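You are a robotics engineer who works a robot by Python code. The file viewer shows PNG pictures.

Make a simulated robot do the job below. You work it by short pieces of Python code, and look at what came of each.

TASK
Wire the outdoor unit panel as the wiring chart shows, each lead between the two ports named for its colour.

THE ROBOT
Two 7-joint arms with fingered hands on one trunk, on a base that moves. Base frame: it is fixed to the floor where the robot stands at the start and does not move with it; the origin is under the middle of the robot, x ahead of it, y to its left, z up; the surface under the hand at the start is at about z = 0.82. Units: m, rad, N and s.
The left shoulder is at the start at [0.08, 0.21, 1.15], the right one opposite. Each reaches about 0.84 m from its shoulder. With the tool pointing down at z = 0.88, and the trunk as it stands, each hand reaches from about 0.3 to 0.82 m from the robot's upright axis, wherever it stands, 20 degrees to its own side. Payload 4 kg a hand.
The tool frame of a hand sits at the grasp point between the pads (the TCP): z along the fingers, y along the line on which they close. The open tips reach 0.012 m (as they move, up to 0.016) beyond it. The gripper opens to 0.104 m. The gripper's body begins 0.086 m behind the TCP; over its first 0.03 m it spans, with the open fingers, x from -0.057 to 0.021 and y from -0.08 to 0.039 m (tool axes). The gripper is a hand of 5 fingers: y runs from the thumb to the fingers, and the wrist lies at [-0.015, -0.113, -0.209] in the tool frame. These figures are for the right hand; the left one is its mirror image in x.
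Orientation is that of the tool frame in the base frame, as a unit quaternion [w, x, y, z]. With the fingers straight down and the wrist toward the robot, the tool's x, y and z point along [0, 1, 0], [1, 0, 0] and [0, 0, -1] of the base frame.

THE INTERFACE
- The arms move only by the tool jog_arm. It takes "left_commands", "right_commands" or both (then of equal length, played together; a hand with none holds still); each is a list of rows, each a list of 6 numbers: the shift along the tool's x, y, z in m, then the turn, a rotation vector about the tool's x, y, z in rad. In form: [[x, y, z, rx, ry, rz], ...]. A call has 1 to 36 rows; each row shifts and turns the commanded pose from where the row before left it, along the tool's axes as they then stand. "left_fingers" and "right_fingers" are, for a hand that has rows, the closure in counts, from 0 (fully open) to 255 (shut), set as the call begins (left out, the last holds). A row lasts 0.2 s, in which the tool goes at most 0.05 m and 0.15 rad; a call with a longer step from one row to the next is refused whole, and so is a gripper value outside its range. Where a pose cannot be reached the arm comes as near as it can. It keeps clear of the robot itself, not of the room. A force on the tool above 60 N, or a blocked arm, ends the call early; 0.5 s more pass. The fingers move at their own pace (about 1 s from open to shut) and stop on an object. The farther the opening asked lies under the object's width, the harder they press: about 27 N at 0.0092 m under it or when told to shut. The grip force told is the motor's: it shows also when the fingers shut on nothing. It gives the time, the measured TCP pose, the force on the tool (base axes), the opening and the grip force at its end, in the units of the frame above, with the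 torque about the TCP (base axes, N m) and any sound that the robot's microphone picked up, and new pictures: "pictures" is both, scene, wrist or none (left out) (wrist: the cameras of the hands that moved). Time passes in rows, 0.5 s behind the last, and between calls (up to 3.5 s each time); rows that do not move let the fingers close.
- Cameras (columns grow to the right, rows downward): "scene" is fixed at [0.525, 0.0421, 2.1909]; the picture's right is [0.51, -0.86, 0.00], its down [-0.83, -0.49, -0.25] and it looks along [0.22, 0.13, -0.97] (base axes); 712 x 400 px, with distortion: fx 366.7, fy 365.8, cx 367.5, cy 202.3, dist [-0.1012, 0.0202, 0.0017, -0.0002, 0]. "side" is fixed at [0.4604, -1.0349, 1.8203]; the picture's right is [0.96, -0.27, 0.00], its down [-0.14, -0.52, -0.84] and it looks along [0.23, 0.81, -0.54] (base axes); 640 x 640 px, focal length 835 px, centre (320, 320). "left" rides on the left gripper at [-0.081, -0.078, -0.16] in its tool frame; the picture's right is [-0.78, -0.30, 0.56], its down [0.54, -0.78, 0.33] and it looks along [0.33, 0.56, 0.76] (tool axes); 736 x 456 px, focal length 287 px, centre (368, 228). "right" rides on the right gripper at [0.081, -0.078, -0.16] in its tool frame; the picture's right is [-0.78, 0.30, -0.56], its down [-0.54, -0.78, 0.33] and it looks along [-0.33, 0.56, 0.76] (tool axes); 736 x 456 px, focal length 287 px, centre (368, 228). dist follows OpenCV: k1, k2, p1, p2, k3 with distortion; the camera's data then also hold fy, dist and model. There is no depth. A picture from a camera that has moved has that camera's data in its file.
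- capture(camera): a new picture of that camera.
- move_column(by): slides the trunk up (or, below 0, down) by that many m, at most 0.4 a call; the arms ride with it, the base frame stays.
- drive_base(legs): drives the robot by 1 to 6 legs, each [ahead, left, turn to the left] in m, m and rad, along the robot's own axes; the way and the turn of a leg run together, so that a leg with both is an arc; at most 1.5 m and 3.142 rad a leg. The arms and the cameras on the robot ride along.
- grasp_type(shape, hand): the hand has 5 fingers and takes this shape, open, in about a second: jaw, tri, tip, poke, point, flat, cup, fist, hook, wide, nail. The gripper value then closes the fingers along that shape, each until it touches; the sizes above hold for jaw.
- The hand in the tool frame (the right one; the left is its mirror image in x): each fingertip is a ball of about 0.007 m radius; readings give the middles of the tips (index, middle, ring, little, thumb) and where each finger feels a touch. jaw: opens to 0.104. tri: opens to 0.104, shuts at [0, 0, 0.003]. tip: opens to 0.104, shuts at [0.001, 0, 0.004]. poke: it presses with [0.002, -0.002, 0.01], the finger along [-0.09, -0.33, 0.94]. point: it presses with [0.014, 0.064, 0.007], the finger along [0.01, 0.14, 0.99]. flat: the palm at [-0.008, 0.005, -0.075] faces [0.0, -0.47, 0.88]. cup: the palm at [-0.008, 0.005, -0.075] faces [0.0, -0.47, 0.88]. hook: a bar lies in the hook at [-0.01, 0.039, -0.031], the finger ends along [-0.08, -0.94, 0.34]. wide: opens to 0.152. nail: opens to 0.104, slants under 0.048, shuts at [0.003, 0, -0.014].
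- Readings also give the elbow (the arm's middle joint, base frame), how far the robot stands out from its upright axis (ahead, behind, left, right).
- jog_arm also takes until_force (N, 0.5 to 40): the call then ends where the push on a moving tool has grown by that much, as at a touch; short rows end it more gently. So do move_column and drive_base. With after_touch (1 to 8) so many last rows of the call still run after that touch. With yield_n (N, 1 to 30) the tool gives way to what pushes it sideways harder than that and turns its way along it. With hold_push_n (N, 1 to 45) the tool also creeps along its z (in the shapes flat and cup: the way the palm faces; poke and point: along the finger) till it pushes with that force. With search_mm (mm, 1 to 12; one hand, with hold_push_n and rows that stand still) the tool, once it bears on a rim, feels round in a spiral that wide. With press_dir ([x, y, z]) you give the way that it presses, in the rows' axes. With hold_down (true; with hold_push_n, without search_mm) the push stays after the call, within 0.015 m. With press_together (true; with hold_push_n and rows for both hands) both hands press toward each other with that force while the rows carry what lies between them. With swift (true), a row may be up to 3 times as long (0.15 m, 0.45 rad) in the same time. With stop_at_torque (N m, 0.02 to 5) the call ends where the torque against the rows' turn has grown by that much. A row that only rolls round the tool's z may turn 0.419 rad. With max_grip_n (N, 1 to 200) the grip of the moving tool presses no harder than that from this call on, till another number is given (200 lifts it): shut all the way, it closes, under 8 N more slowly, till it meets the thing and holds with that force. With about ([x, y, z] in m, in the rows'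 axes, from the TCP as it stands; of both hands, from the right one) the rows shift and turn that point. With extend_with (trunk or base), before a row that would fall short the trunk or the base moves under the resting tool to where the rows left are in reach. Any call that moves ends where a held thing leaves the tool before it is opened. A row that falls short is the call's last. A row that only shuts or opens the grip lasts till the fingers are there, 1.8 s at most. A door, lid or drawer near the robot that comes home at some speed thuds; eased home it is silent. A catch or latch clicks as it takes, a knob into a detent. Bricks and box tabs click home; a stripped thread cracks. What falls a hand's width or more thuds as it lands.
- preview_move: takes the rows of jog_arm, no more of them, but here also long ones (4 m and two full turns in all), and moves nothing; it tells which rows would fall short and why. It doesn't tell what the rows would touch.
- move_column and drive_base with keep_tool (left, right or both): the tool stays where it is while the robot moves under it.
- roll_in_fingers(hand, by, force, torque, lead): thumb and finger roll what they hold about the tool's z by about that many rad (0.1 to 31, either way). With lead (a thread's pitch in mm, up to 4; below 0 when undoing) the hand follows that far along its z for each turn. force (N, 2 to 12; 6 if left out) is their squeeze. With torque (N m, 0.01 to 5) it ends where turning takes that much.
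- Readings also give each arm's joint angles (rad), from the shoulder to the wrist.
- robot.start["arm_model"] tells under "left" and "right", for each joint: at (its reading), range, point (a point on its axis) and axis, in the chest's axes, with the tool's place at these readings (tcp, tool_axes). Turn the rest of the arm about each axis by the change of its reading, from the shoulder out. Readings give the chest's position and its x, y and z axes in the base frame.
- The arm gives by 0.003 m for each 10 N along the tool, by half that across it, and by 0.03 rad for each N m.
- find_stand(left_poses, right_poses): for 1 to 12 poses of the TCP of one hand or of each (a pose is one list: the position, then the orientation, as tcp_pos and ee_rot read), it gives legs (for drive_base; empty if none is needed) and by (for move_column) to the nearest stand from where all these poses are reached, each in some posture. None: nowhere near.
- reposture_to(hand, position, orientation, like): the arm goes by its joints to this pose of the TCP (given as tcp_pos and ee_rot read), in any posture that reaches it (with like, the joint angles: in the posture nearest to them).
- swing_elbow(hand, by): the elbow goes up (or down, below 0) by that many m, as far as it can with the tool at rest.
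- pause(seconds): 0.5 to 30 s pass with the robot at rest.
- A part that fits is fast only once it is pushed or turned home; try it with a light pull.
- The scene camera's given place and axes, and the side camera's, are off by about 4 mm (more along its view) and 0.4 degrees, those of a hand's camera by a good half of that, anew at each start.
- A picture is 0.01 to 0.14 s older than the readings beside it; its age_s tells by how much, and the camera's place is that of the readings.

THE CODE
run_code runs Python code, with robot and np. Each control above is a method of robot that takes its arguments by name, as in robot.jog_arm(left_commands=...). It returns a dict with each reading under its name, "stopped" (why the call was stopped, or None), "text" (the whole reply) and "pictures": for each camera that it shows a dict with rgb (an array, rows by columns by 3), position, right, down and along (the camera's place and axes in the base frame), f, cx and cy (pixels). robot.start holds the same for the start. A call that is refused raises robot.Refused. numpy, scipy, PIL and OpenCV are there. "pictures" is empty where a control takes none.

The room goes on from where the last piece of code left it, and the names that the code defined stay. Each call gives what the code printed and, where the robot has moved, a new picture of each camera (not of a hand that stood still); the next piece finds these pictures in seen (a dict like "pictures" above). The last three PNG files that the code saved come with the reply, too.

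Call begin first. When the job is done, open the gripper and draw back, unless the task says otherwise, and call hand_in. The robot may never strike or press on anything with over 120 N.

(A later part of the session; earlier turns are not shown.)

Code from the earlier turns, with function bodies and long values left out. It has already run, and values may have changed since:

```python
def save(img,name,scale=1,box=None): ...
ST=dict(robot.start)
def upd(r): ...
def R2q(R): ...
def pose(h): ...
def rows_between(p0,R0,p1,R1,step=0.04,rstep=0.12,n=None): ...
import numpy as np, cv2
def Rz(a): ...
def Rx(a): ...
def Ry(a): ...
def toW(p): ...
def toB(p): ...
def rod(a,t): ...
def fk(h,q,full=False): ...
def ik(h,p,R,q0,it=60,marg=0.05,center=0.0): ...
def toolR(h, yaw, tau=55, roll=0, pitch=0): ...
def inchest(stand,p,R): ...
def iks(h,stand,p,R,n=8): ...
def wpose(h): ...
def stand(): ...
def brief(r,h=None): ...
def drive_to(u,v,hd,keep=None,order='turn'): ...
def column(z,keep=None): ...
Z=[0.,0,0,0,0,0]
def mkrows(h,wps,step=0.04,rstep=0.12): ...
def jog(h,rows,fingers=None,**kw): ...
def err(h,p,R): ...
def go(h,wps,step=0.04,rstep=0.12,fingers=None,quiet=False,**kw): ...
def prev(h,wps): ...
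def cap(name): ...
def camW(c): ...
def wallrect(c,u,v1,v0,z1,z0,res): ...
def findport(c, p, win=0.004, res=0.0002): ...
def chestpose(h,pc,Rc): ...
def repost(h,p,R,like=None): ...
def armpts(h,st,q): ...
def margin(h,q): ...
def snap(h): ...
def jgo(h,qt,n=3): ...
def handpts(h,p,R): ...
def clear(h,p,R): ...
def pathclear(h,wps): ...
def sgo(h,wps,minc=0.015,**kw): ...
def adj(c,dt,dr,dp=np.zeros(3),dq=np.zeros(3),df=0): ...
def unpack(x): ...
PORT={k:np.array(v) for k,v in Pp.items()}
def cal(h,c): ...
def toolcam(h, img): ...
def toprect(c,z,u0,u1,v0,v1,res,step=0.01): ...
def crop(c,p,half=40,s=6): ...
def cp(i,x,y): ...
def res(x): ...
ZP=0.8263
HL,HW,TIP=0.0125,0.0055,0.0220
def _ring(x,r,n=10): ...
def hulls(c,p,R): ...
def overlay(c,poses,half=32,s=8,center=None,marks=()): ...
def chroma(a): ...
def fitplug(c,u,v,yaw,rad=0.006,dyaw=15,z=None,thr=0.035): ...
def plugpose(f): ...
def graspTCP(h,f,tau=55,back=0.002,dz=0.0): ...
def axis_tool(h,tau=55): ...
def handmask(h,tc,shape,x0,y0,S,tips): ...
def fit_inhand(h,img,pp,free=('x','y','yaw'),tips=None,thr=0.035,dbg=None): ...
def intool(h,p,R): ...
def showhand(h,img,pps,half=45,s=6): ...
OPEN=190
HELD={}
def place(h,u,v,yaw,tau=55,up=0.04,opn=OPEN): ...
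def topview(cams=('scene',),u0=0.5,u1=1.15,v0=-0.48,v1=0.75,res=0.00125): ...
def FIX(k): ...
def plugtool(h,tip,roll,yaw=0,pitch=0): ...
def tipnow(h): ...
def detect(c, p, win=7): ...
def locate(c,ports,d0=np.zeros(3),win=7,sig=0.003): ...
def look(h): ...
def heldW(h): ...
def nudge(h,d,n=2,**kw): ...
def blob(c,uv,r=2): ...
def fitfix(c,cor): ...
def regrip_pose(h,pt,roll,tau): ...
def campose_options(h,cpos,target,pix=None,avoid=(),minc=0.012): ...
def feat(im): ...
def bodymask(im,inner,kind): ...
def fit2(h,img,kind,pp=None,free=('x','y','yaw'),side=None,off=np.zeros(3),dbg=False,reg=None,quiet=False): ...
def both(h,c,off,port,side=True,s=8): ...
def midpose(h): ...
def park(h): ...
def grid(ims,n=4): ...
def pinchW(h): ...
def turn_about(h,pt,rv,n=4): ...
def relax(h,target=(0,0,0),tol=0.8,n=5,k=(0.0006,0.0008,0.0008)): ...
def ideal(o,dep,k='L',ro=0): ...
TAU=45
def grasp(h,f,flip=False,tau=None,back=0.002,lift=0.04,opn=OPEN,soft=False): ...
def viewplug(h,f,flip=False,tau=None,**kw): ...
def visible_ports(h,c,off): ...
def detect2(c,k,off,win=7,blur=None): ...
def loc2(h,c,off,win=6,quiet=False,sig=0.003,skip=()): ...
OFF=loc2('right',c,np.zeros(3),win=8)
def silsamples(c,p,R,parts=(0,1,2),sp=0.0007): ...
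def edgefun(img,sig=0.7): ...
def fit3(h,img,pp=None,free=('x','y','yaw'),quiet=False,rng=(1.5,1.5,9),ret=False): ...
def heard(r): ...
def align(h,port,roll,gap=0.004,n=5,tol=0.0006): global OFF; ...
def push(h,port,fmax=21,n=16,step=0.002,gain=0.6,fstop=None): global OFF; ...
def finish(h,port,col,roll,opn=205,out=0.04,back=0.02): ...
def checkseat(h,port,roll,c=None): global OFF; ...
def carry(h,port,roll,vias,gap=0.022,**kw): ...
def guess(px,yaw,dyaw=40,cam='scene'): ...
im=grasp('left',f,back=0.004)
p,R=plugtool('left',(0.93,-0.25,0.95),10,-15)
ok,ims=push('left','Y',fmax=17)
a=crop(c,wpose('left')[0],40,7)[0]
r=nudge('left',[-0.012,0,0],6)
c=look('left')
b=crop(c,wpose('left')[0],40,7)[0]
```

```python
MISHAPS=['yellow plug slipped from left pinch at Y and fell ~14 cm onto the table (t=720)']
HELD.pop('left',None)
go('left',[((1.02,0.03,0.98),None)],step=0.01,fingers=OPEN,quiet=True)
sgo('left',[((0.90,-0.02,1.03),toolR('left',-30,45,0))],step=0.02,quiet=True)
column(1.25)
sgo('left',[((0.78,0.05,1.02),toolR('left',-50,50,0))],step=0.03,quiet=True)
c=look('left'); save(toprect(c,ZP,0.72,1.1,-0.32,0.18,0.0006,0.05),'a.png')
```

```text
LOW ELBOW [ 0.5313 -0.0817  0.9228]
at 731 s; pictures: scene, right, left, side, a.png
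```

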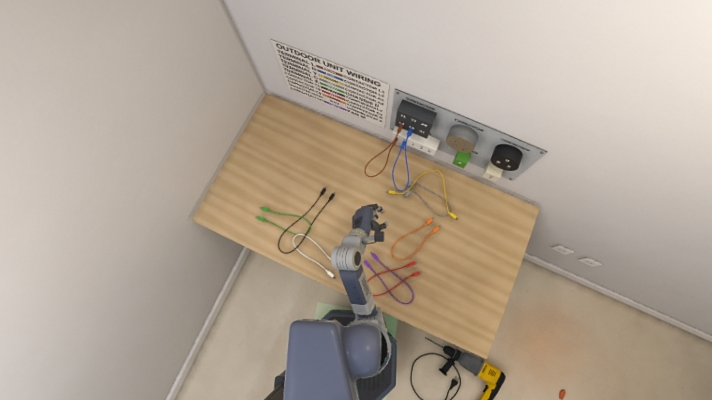

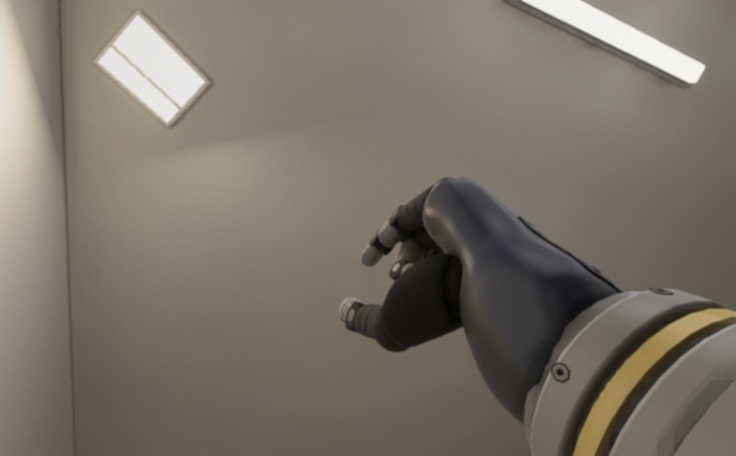

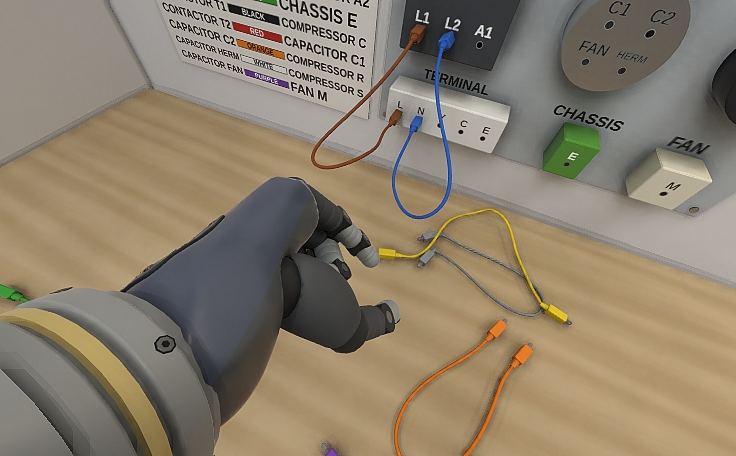

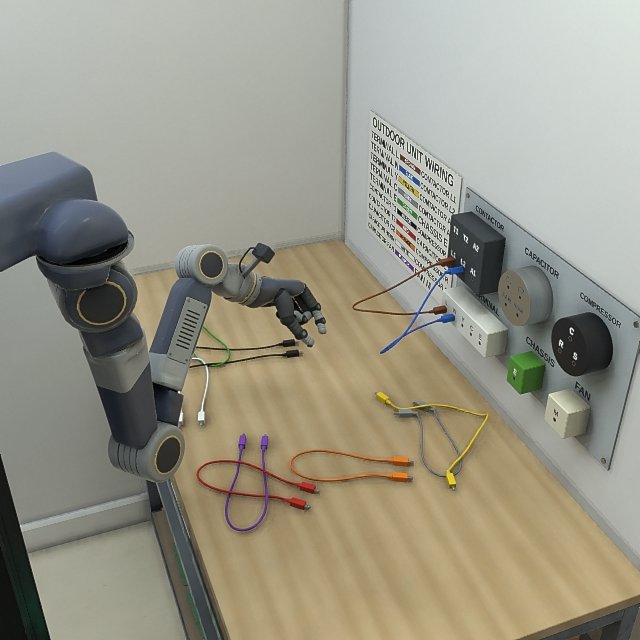

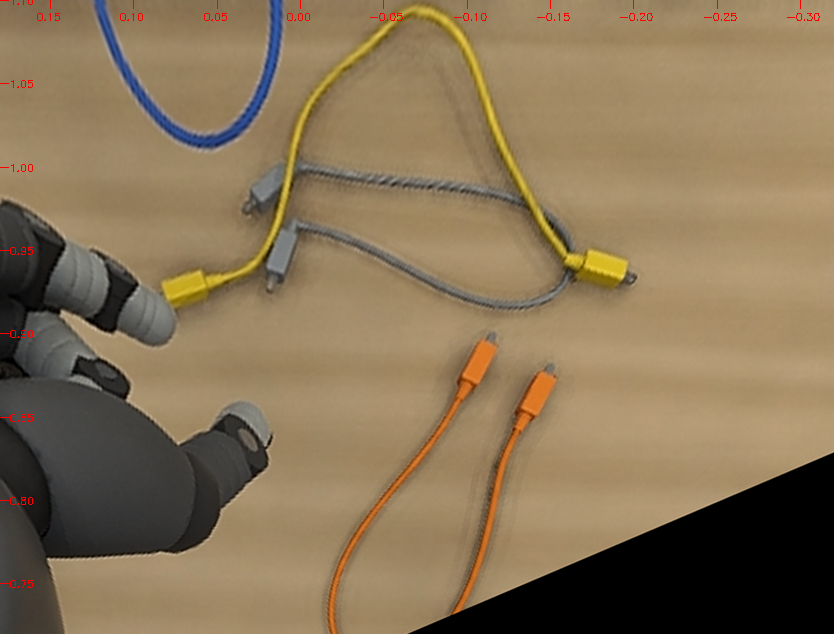

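```python
lib='''
def grasp(h,f,flip=False,tau=None,back=0.004,lift=0.04,opn=OPEN,down=4.0,pre=205):
    tau=tau or TAU
    g=(f[0],f[1],f[2]+(180 if flip else 0)); p,R=graspTCP(h,g,tau,back)
    p=p+R@[0,0.0008,0]
    sgo(h,[(p+[0,0,0.03],R)],minc=0.002,quiet=True,fingers=opn)
    go(h,[(p+[0,0,0.008],R)],step=0.008,quiet=True)
    r=jog(h,mkrows(h,[(p+[0,0,-0.003],R)],0.001),until_force=2.5,fingers=pre)
    dz=wpose(h)[0][2]-p[2]; print('touch dz %.4f'%dz,err(h,p,R)[0],r.get(h+'_touch'))
    if dz>0.0045: raise Exception('touched early')
    pd=[float(x) for x in wpose(h)[1].T@[0,0,-1]]
    r=jog(h,[Z]*5,hold_push_n=down,press_dir=pd); brief(r,h)
    r=jog(h,[Z]*8,fingers=255,max_grip_n=200,hold_push_n=down,press_dir=pd); brief(r,h)
    c2=look(h); pg,Rg=wpose(h)
    p0,R0=intool(h,*plugpose(f))
    pp=fit3(h,c2['rgb'],fit_inhand(h,c2['rgb'],(p0,R0)))
    r=go(h,[(pg+[0,0,lift],None)],step=0.006)
    c3=look(h); pp2=fit3(h,c3['rgb'],pp); HELD[h]=pp2
    tc=np.mean([ST[h+'_touch'][i] for i in(0,4)],0) if ST.get(h+'_touch') and ST[h+'_touch'][0] and ST[h+'_touch'][4] else None
    if tc is not None: print('contact in plug frame mm',(pp2[1].T@(tc-pp2[0])*1000).round(1))
    return np.hstack([showhand(h,c2['rgb'],[pp],40,5),showhand(h,c3['rgb'],[pp,pp2],40,5)])
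'''
open('lib23.py','w').write(lib); exec(lib)
f=fitplug(c,0.939,-0.183,-105); print(f)
sgo('left',[((0.82,-0.12,1.0),toolR('left',-100,45,0))],step=0.03,quiet=True)
f,c=viewplug('left',f); a=overlay(c,[plugpose(f)],40,5)
im=grasp('left',f); save(np.hstack([a,im]),'a.png')
```

```text
(np.float64(0.9387012045064579), np.float64(-0.1787920023696151), np.float64(-106.95209604820054))
plug (0.9377, -0.1793, -104.4379)
touch dz 0.0024 [ 0.0002 -0.0011 -0.0024] [None, None, None, None, [0.0057, -0.0181, 0.0109]]
t=742 stopped=None | l p=[ 0.9402 -0.172   0.8327] F=[0.2 0.3 3.3] w=0.0187 g=0.1 left_touch: [[0.0052, 0.0178, 0.0113], -, -, -, [0.0051, -0.0184, 0.0109]]
t=743 stopped=None | l p=[ 0.9396 -0.1734  0.8313] F=[-0.   0.3  3.6] w=0.0010 g=27.0 left_touch: [[-0.0005, 0.0047, 0.0049], -, -, -, [-0.0017, -0.0077, 0.0043]]
inhand fit {'x': 3.5, 'y': -2.3, 'yaw': -2.8}
fit3 {'x': 0.3, 'y': -0.4, 'yaw': 2.7} score 1.11 n=54
t=746 stopped=None | l p=[ 0.9395 -0.1719  0.8678] F=[ 0.9  0.5 -0.2] w=0.0015 g=12.3 left_touch: [[-0.0011, 0.0033, 0.0048], -, -, -, [-0.0002, -0.0073, 0.003]]
fit3 {'x': -1.0, 'y': -0.6, 'yaw': -4.1} score 1.23 n=58
contact in plug frame mm [-5.7  1.5  2.5]
at 746 s; pictures: scene, left, side, a.png
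```

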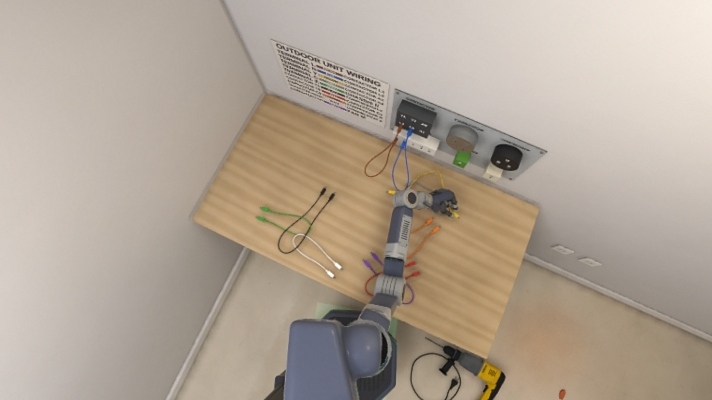

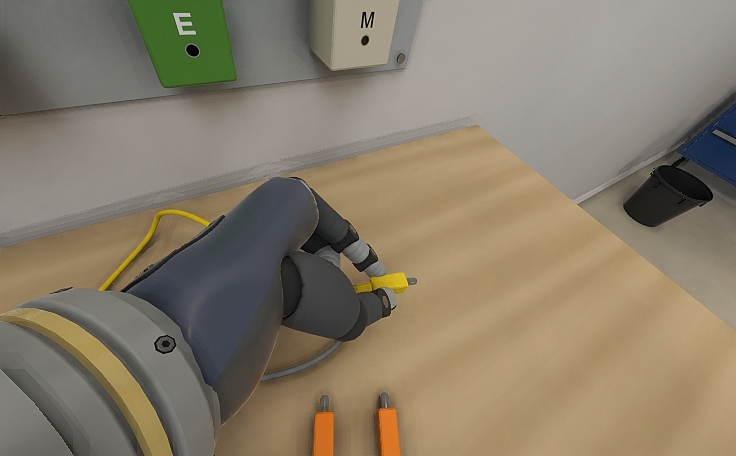

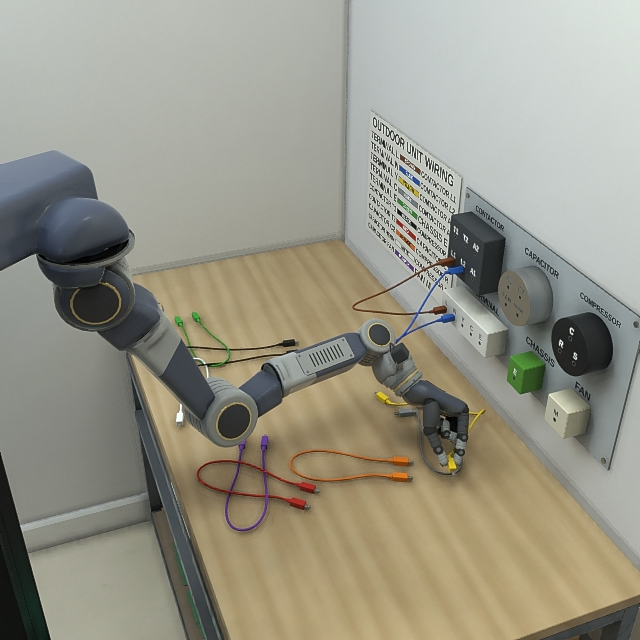

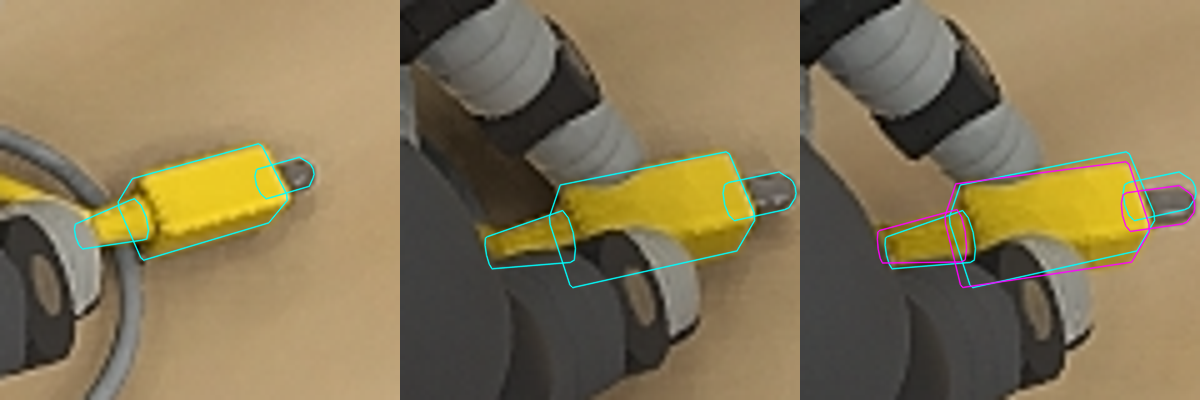

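```python
p,R=plugtool('left',(0.90,-0.20,1.02),0,-70); sgo('left',[(p,R)],step=0.012,rstep=0.06,quiet=True)
p,R=plugtool('left',(0.90,-0.20,1.15),0,-50); sgo('left',[(p,R)],step=0.012,rstep=0.06,quiet=True)
column(1.38); upd(robot.pause(seconds=1.5)); brief(ST,'left')
```

```text
t=757 stopped=None | l p=[ 0.8808 -0.1731  1.2848] F=[-0.1  0.1 -0.4] w=0.0022 g=12.6 left_touch: [[-0.0008, 0.0036, 0.005], -, -, -, [-0.0018, -0.0081, 0.0027]]
at 757 s; pictures: scene, right, left, side
```

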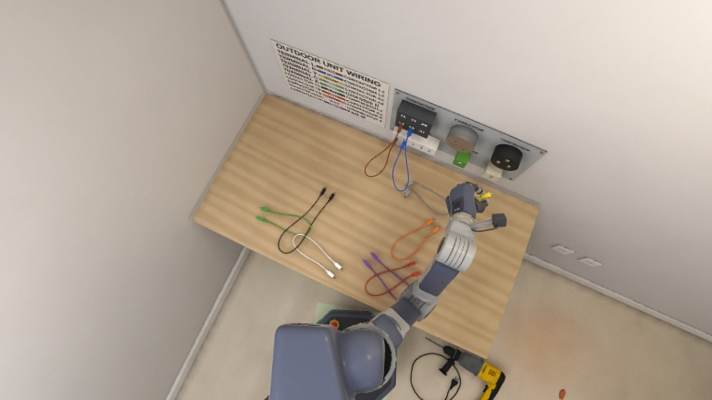

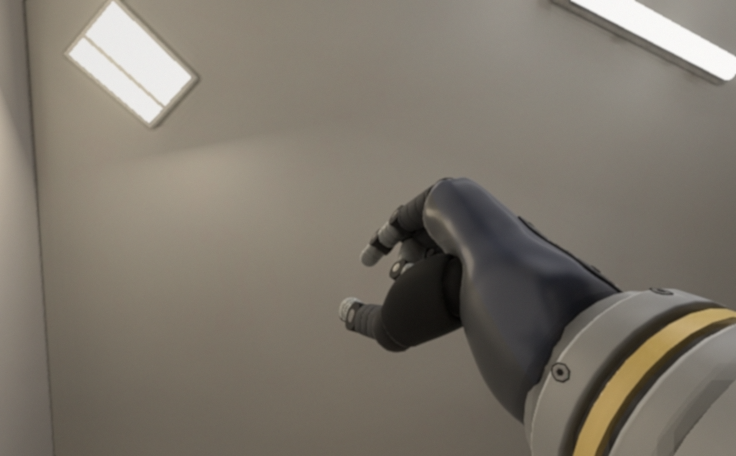

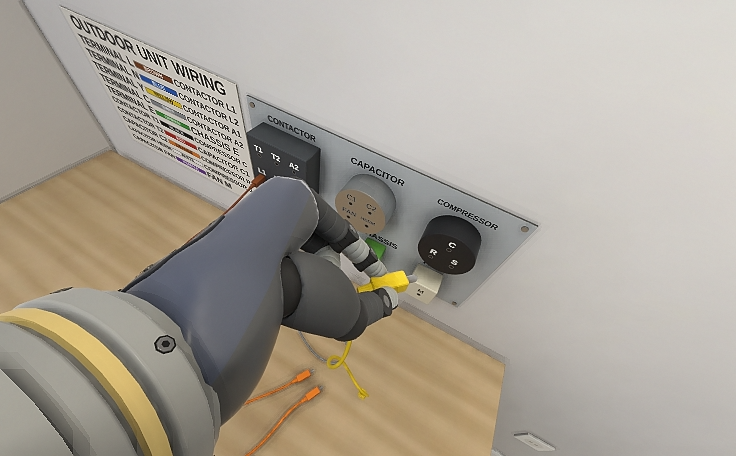

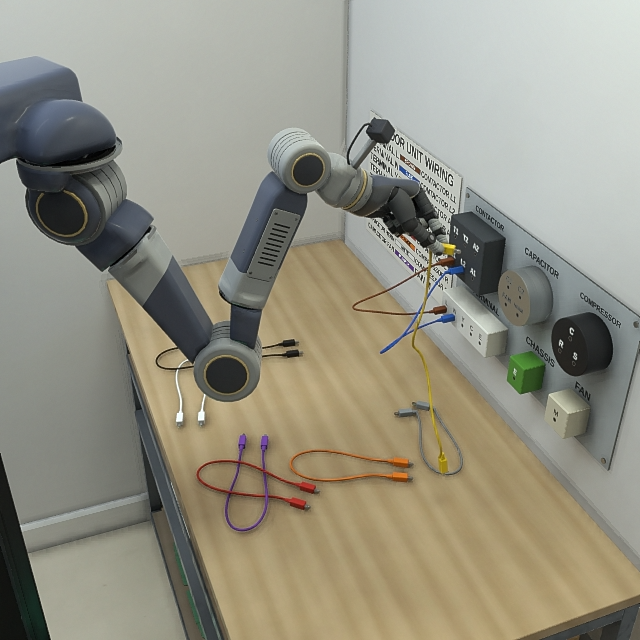

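```python
p,R=plugtool('left',(0.945,-0.32,1.28),0,-35); sgo('left',[(p,R)],step=0.008,rstep=0.05,quiet=True); upd(robot.pause(seconds=3))
column(1.33)
p,R=plugtool('left',(0.97,-0.15,1.06),10,-15); sgo('left',[(p,R)],step=0.01,rstep=0.05,quiet=True)
column(1.22,keep='left')
c=carry('left','Y',25,[((1.0,-0.06,0.97),25,0),((1.062,-0.02,0.957),25,0)],gap=0.02,until_force=6)
OFF=loc2('left',c,OFF)
save(both('left',c,OFF,'Y',True),'a.png')
```

```text
t=790 stopped=None | l p=[1.0352 0.0622 0.9647] F=[-0.3  0.5 -1. ] w=0.0003 g=12.1 left_touch: [[-0.0009, 0.0038, 0.0051], -, -, -, [-0.0013, -0.0085, 0.0035]]
 q [1.007, 0.689, 0.101, 1.019, -1.307, -1.15, 2.061] elbow [ 0.59 -0.08  0.98]
fit3 {'x': 0.4, 'y': -0.5, 'yaw': 3.5} score 1.39 n=56
off [-1.7 -2.6 -0.1] rot [-0.11 -0.03  0.01] A1:0.96/0.0 C:0.97/0.1 E:0.97/0.1 Y:0.97/0.1
at 790 s; pictures: scene, right, left, side, a.png
```

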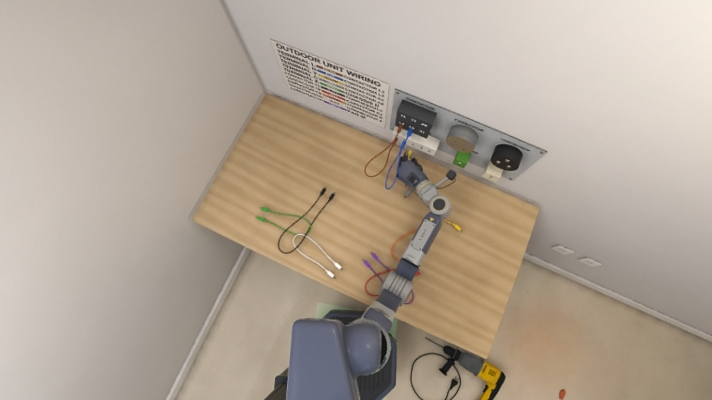

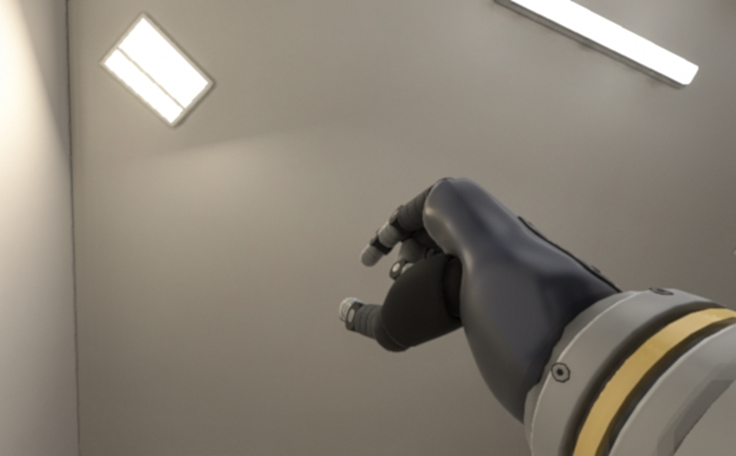

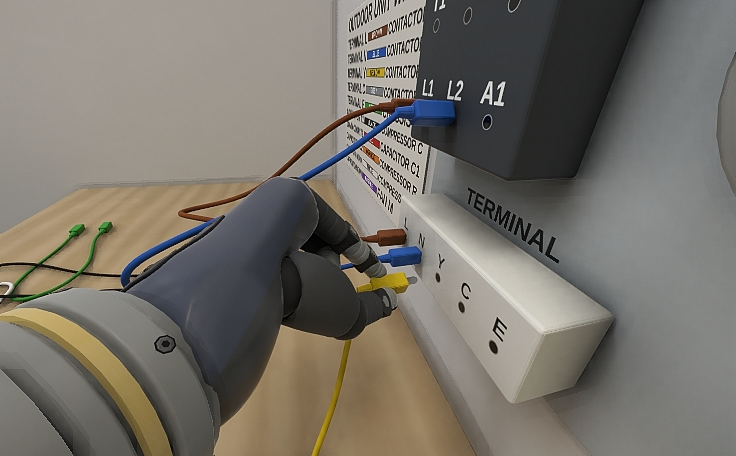

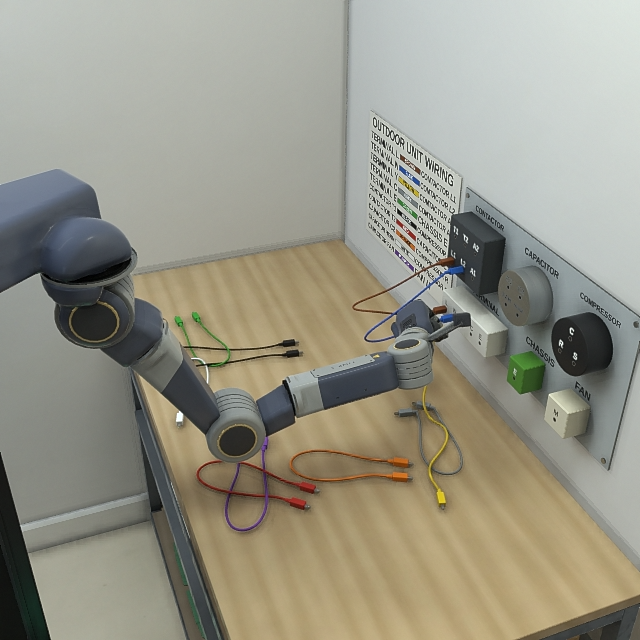

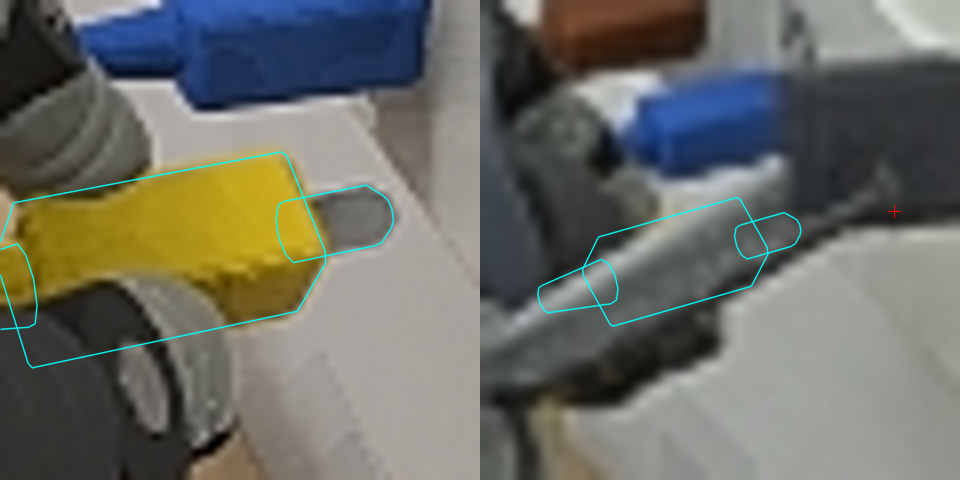

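```python
lib='''
def push(h,port,fmax=17,n=16,step=0.002,gain=0.6):
    global OFF
    ims=[]; lat=np.zeros(3); snapped=False; th0=np.array(ST[h+'_fingertips'][4])-np.array(ST[h+'_fingertips'][0])
    for i in range(n):
        r=nudge(h,np.array([step,0,0])+lat,2); hd=heard(r); c=look(h); hd+=heard(ST); F=toW(ST[h+'_mean force'])
        if r['stopped']: print(r['stopped']); break
        OFF=loc2(h,c,OFF,quiet=True,skip=(port,),win=4)
        pp=fit3(h,c['rgb'],quiet=True,rng=(1.5,1.0,6)); HELD[h]=pp
        p,R=heldW(h); t=p+R@[TIP,0,0]-PORT[port]-OFF; pw=pinchW(h); A=p+R[:,0]*np.dot(pw-p,R[:,0])-PORT[port]-OFF
        lat=np.clip(-gain*np.array([0,A[1],A[2]]),-0.0015,0.0015) if F[0]<-1.2 else np.clip(-gain*np.array([0,t[1],t[2]]),-0.001,0.001)
        dth=(np.array(ST[h+'_fingertips'][4])-np.array(ST[h+'_fingertips'][0])-th0); sk=np.hypot(dth[0],dth[2])*1000
        print(' tip',(t*1000).round(1),'A',(A[1:]*1000).round(1),'F',F.round(1),'g%.0f'%ST[h+'_gripper_force'],'sk%.1f'%sk,hd or '')
        ims.append(overlay(c,[heldW(h)],28,4,center=PORT[port]+OFF-[0.014,0,0],marks=[PORT[port]+OFF]))
        if hd: snapped=True; break
        if F[0]<-fmax or sk>6 or np.hypot(F[1],F[2])>2.5+0.15*abs(F[0]) or (F[0]<-6 and t[0]<0.0008): print(' ABORT'); break
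    return snapped,ims
'''
open('lib24.py','w').write(lib); exec(lib)
pB=fit3('left',c['rgb'],free=('x','y','yaw','roll','pitch'))
HELD['left']=fit3('left',c['rgb'],free=('x','y','yaw','roll'))
c=align('left','Y',25)
ok,ims=push('left','Y'); print(ok)
if ok: ims.append(cv2.resize(finish('left','Y','yellow',25,opn=213),(224,224)))
save(grid(ims[-6:],6),'a.png')
```

```text
fit3 {'x': -0.0, 'y': -0.0, 'yaw': -0.0, 'roll': 1.0, 'pitch': -0.2} score 1.40 n=57
fit3 {'x': 0.0, 'y': 0.0, 'yaw': 0.0, 'roll': 0.0} score 1.40 n=57
off [-1.7 -2.6 -0.1] rot [-0.11 -0.03  0.01] A1:0.96/0.0 C:0.97/0.1 E:0.97/0.1 Y:0.97/0.1
 align [-18.4  -1.1   2.2] ang 3.3
 align [-5.2  0.2  0.9] ang 0.3
 align [-4.3  0.4  0.4] ang 0.3
 tip [-2.5 -0.1 -0. ] A [0.  0.1] F [0.2 0.  0.2] g12 sk0.0 
 tip [-2.4 -0.6  0.2] A [1.1 1. ] F [-2.6  0.2  0.6] g27 sk0.6 
 tip [-2.5 -0.9  0.3] A [0.9 1.2] F [-5.1  0.7  1.2] g28 sk1.2 
 tip [-2.5 -1.   0.2] A [0.8 1.1] F [-8.9  0.7  1.3] g27 sk0.4 
 ABORT
False
at 799 s; pictures: scene, left, side, a.png
```

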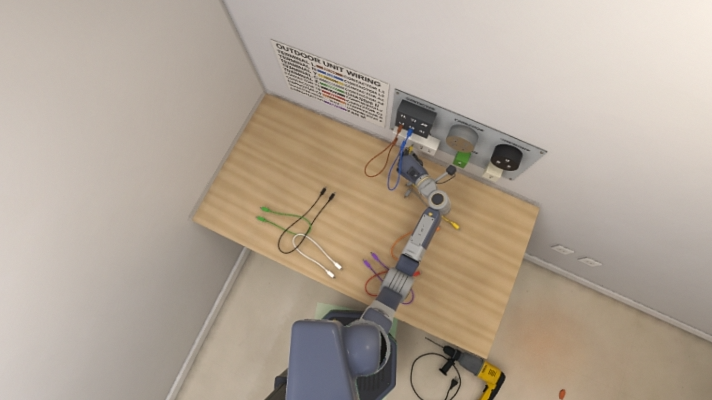

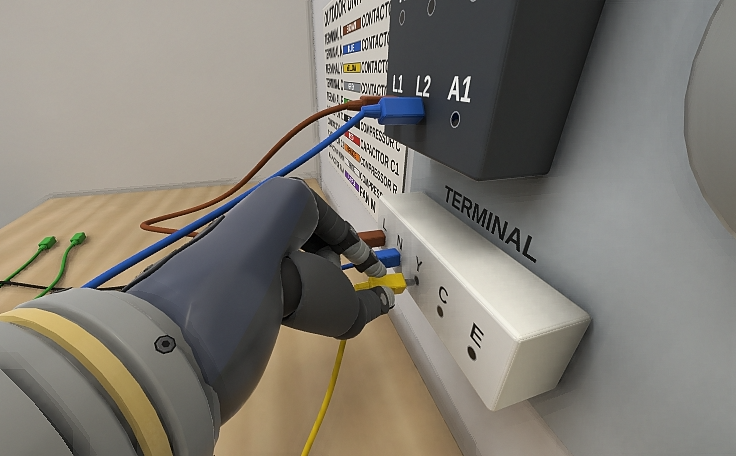

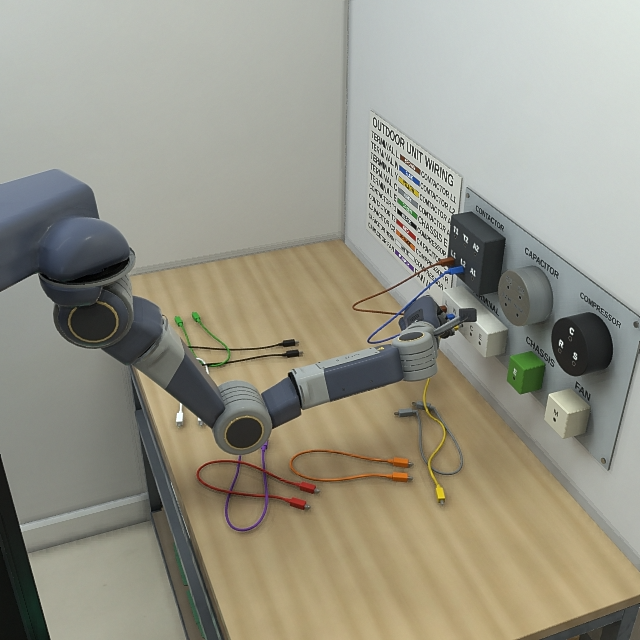

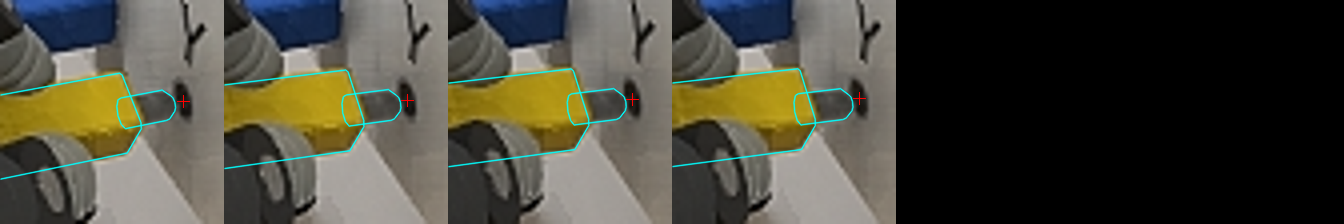

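```python
print(ST['left_touch'])
Ts=[];Fs=[]
for i in range(6):
    r=upd(robot.pause(seconds=0.5)); Ts.append(toW(r['left_torque'])); Fs.append(toW(r['left_mean force']))
T=np.mean(Ts,0);F=np.mean(Fs,0); print(T,F)
c=look('left'); OFF=loc2('left',c,OFF,skip=('Y',)); pt,Rt=wpose('left')
rr=np.cross(F,T)/np.dot(F,F); s=(PORT['Y'][0]+OFF[0]-pt[0]-rr[0])/F[0]; print('force line at face',(pt+rr+s*F-PORT['Y']-OFF)*1000)
def pitched(pp,deg):
    piv=np.array([0,0,0.003]); Rp=rod(pp[1][:,1],np.radians(deg)); return piv+Rp@(pp[0]-piv),Rp@pp[1]
H0=HELD['left']; cand={}
for dg in (-15,-10,-5,0,5,10,15,20):
    print(dg,end=' '); pp=fit3('left',c['rgb'],pitched(H0,dg),rng=(1.5,1.5,12)); cand[dg]=pp
    print('      tip',((pt+Rt@(pp[0]+pp[1]@[TIP,0,0])-PORT['Y']-OFF)*1000).round(1),'axis',(Rt@pp[1][:,0]).round(2))
save(np.hstack([showhand('left',c['rgb'],[cand[d]],32,7) for d in (0,10,20)]),'a.png')
```

```text
[[-0.0009, 0.0043, 0.0053], None, None, None, [0.0, -0.0074, 0.0029]]
[0.0124 0.0239 0.025 ] [-9.9912  0.2839  1.38  ]
off [-0.4 -1.  -0.2] rot [-0.02 -0.02 -0.  ] A1:0.96/0.0 C:0.94/0.0 E:0.97/0.0
force line at face [-0.      2.8609 -0.2585]
-15 fit3 {'x': -1.4, 'y': -0.4, 'yaw': -5.1} score 1.12 n=63
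      tip [-4.7 -6.5  5.1] axis [ 0.95 -0.25  0.16]
-10 fit3 {'x': -0.9, 'y': -0.2, 'yaw': -2.8} score 1.17 n=61
      tip [-3.8 -4.7  3.5] axis [ 0.98 -0.18  0.1 ]
-5 fit3 {'x': -0.3, 'y': 0.0, 'yaw': -1.3} score 1.22 n=56
      tip [-3.1 -3.   1.8] axis [ 0.99 -0.12  0.03]
0 fit3 {'x': 0.3, 'y': 0.3, 'yaw': 1.2} score 1.25 n=55
      tip [-2.5 -0.9  0.1] axis [ 1.   -0.05 -0.03]
5 fit3 {'x': 1.3, 'y': 0.7, 'yaw': 3.4} score 1.26 n=52
      tip [-1.8  1.2 -1.7] axis [ 1.    0.03 -0.09]
10 fit3 {'x': 2.3, 'y': 1.0, 'yaw': 5.8} score 1.22 n=46
      tip [-1.5  3.4 -3.6] axis [ 0.98  0.1  -0.15]
15 fit3 {'x': 3.0, 'y': 1.4, 'yaw': 7.8} score 1.16 n=42
      tip [-1.5  5.6 -5.5] axis [ 0.96  0.17 -0.21]
20 fit3 {'x': 0.3, 'y': 1.4, 'yaw': 8.5} score 1.16 n=38
      tip [-5.2  6.7 -6.6] axis [ 0.94  0.22 -0.28]
at 802 s; pictures: scene, side, a.png
```

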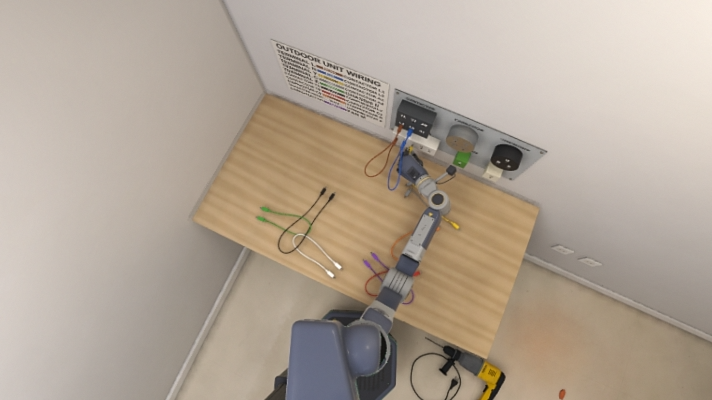

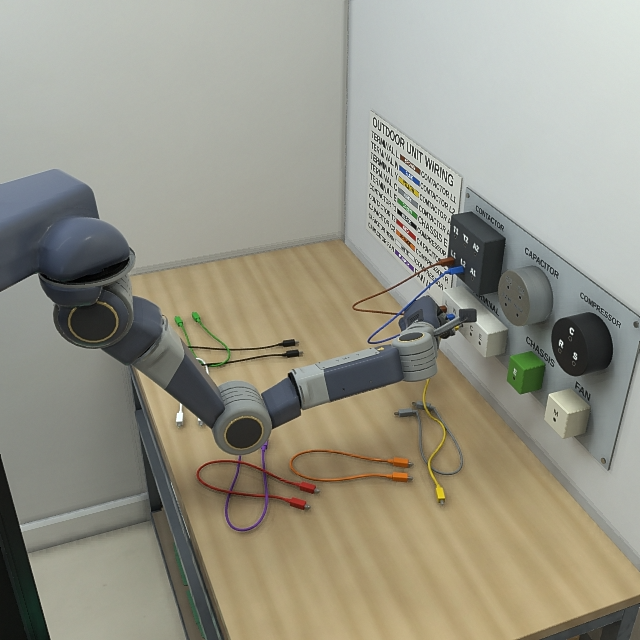

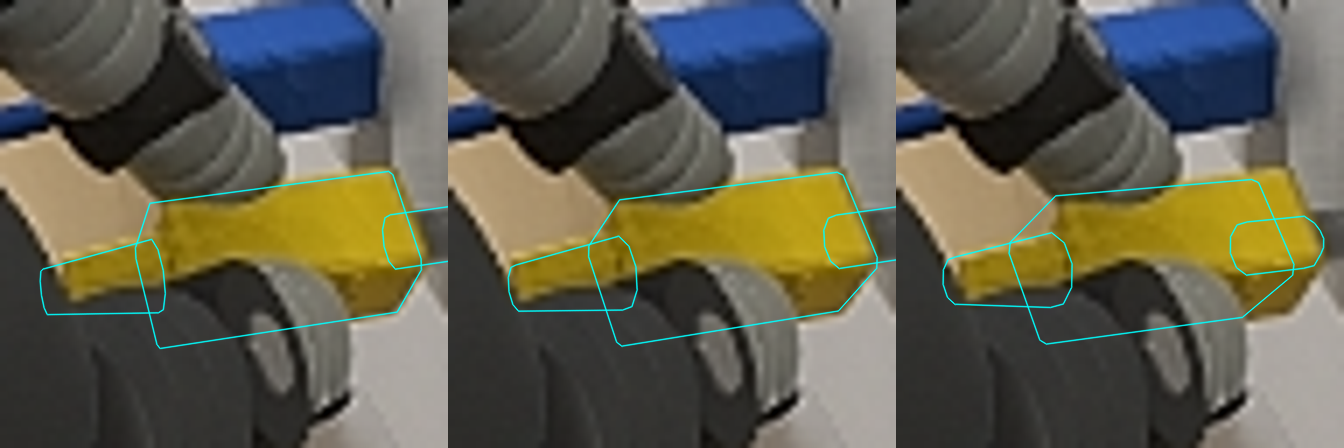

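```python
HELD['left']=fit3('left',c['rgb'],pitched(H0,7),rng=(2.25,1.5,9))
nudge('left',[-0.008,0,0],4)
c=align('left','Y',25)
ok,ims=push('left','Y'); print(ok)
if ok: ims.append(cv2.resize(finish('left','Y','yellow',25,opn=213),(224,224)))
save(grid(ims[-6:],6),'a.png')
```

```text
fit3 {'x': 1.5, 'y': 0.6, 'yaw': 4.8} score 1.26 n=48
off [-0.3 -1.1 -0.3] rot [-0.    0.01 -0.05] A1:0.96/0.0 C:0.95/0.1 E:0.97/0.0 Y:0.83/0.1
 align [-1.7  2.9 -3.2] ang 8.4
 align [-6.2 -2.5 -1.5] ang 7.1
 align [-4.6 -0.1  0.3] ang 0.3
 tip [-2.4 -0.2 -0.9] A [-0.1 -0.9] F [-0.   0.1 -0. ] g12 sk0.0 
 tip [-0.9 -0.2  0.4] A [-0.2  0.4] F [-1.7  0.   0.1] g12 sk0.0 
 tip [-0.5 -0.4  0.3] A [1.3 1.1] F [-2.2  0.1  0.9] g12 sk1.4 
 tip [ 0.3 -0.7  0.4] A [0.9 1.2] F [-3.   1.1  1.1] g27 sk1.5 
 tip [ 1.  -0.8  0.2] A [1.1 1.1] F [-4.8  1.8  1.8] g27 sk2.1 
 tip [ 1.  -1.   0.2] A [1.  1.2] F [-7.4  1.6  1.6] g27 sk2.1 
 tip [ 1.1 -0.3  0.6] A [0.4 0.9] F [-10.3   2.2   3. ] g27 sk2.9 
 tip [ 1.3 -0.4 -0.1] A [1.1 0.7] F [-13.3   2.3   3.6] g27 sk3.7 
 tip [1.5 0.3 0.4] A [0.4 0.5] F [-15.    2.    3.6] g27 sk4.0 
 tip [ 1.3 -0.3  0.5] A [0.6 1. ] F [-15.5   2.4   3.4] g27 sk5.6 
 tip [1.2 0.1 0.8] A [0.6 1.2] F [-17.4   1.6   4.1] g27 sk6.9 
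 ABORT
False
at 821 s; pictures: scene, left, side, a.png
```

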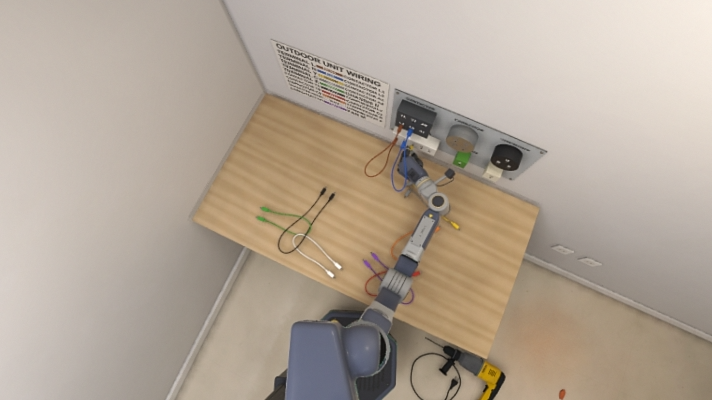

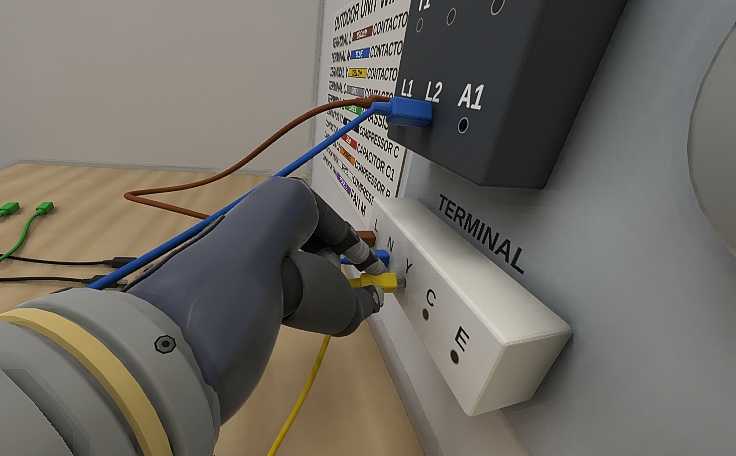

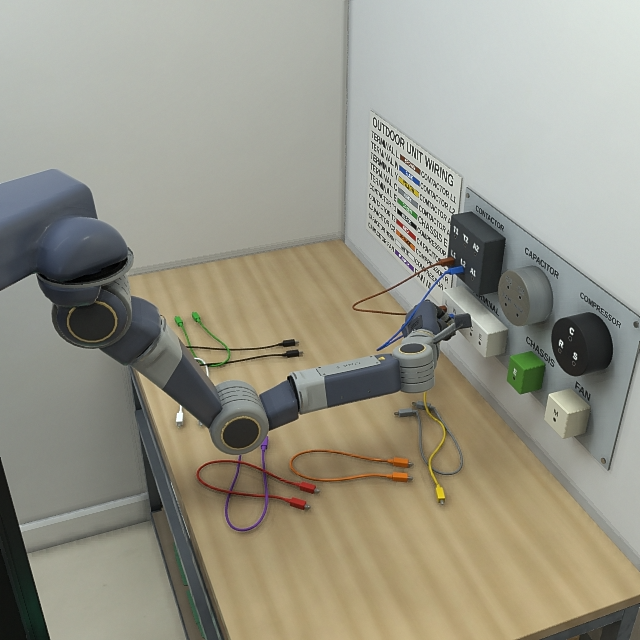

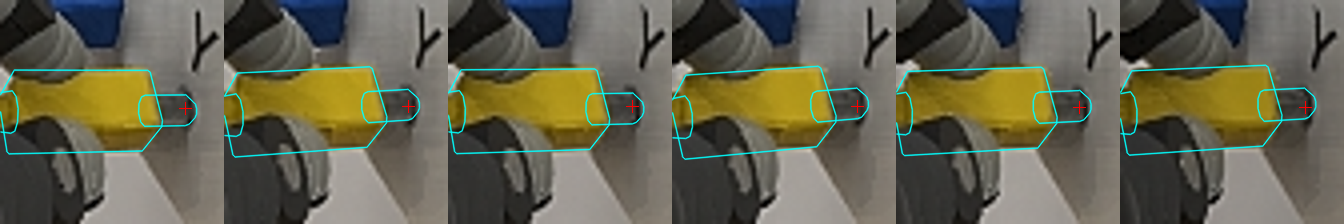

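```python
lib='''
def meas(h,port,rng=(1.5,1.0,6)):
    global OFF
    c=look(h); F=toW(ST[h+'_mean force']); OFF=loc2(h,c,OFF,quiet=True,skip=(port,),win=4)
    HELD[h]=fit3(h,c['rgb'],quiet=True,rng=rng); p,R=heldW(h); t=p+R@[TIP,0,0]-PORT[port]-OFF
    A=p+R[:,0]*np.dot(pinchW(h)-p,R[:,0])-PORT[port]-OFF
    return c,F,t,A,R
def push(h,port,fmax=16,n=24,step=0.002,skmax=6):
    ims=[]; snapped=False; sk0=np.array(ST[h+'_fingertips'][4])-np.array(ST[h+'_fingertips'][0]); hd=[]; hold=0; backs=0
    for i in range(n):
        c,F,t,A,R=meas(h,port); hd+=heard(ST)
        dth=(np.array(ST[h+'_fingertips'][4])-np.array(ST[h+'_fingertips'][0])-sk0); sk=np.hypot(dth[0],dth[2])*1000
        rv=np.cross(R[:,0],[1,0,0]); tilt=np.degrees(np.linalg.norm(rv))
        print(' tip',(t*1000).round(1),'A',(A[1:]*1000).round(1),'tilt %.1f'%tilt,'F',F.round(1),'g%.0f'%ST[h+'_gripper_force'],'sk%.1f'%sk,hd or '')
        ims.append(overlay(c,[heldW(h)],28,4,center=PORT[port]+OFF-[0.014,0,0],marks=[PORT[port]+OFF]))
        if hd: snapped=True; break
        if F[0]<-fmax or sk>skmax or np.hypot(F[1],F[2])>2.5+0.2*abs(F[0]) or (F[0]<-4 and t[0]<-0.0012): print(' ABORT'); break
        p,Rt=wpose(h); d=np.array([step,0,0]); w=np.zeros(3)
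        if F[0]>-1.2 and t[0]<0.0005: d+=np.clip(-0.6*np.array([0,t[1],t[2]]),-0.001,0.001)
        else:
            w=rv*0.7 if tilt>1.2 else w; d+=np.clip(-0.4*np.array([0,t[1],t[2]]),-0.001,0.001)
            if tilt>2.5 and hold<2: d[0]=0; hold+=1
            else: hold=0
            if F[0]<-8.5 and t[0]<0.0017:
                backs+=1
                if backs>2: print(' JAM'); break
                d[0]=-0.004
        r=jog(h,[[float(x) for x in np.r_[Rt.T@d/2,Rt.T@w/2]]]*2,about=[float(x) for x in Rt.T@(PORT[port]+OFF-p)]); hd=heard(r)
        if r['stopped']: print(r['stopped']); break
    return snapped,ims
'''
open('lib25.py','w').write(lib); exec(lib)
r=relax('left',(-3,0,0),tol=1.0,n=8,k=(0.0005,0.0005,0.0005)); brief(r,'left'); print(r['left_fingertips'])
c,F,t,A,R=meas('left','Y'); print(t*1000,A*1000,R[:,0])
save(both('left',c,OFF,'Y',False,10),'a.png')
```

```text
t=829 stopped=None | l p=[1.0607 0.0633 0.9649] F=[-2.3  0.7  0.1] w=0.0000 g=26.7 left_touch: [[0.0002, 0.008, 0.0058], -, -, -, [0.0046, -0.0026, 0.0022]]
[[-0.0006, 0.0107, 0.0063], [0.0082, -0.0025, -0.0586], [0.0248, -0.004, -0.0655], [0.0378, -0.0043, -0.0698], [0.0068, -0.0085, 0.0015]]
[-0.5662 -2.5261  2.652 ] [-24.9867   0.8119   4.19  ] [ 0.9889 -0.1352 -0.0623]
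at 829 s; pictures: scene, right, left, side, a.png
```

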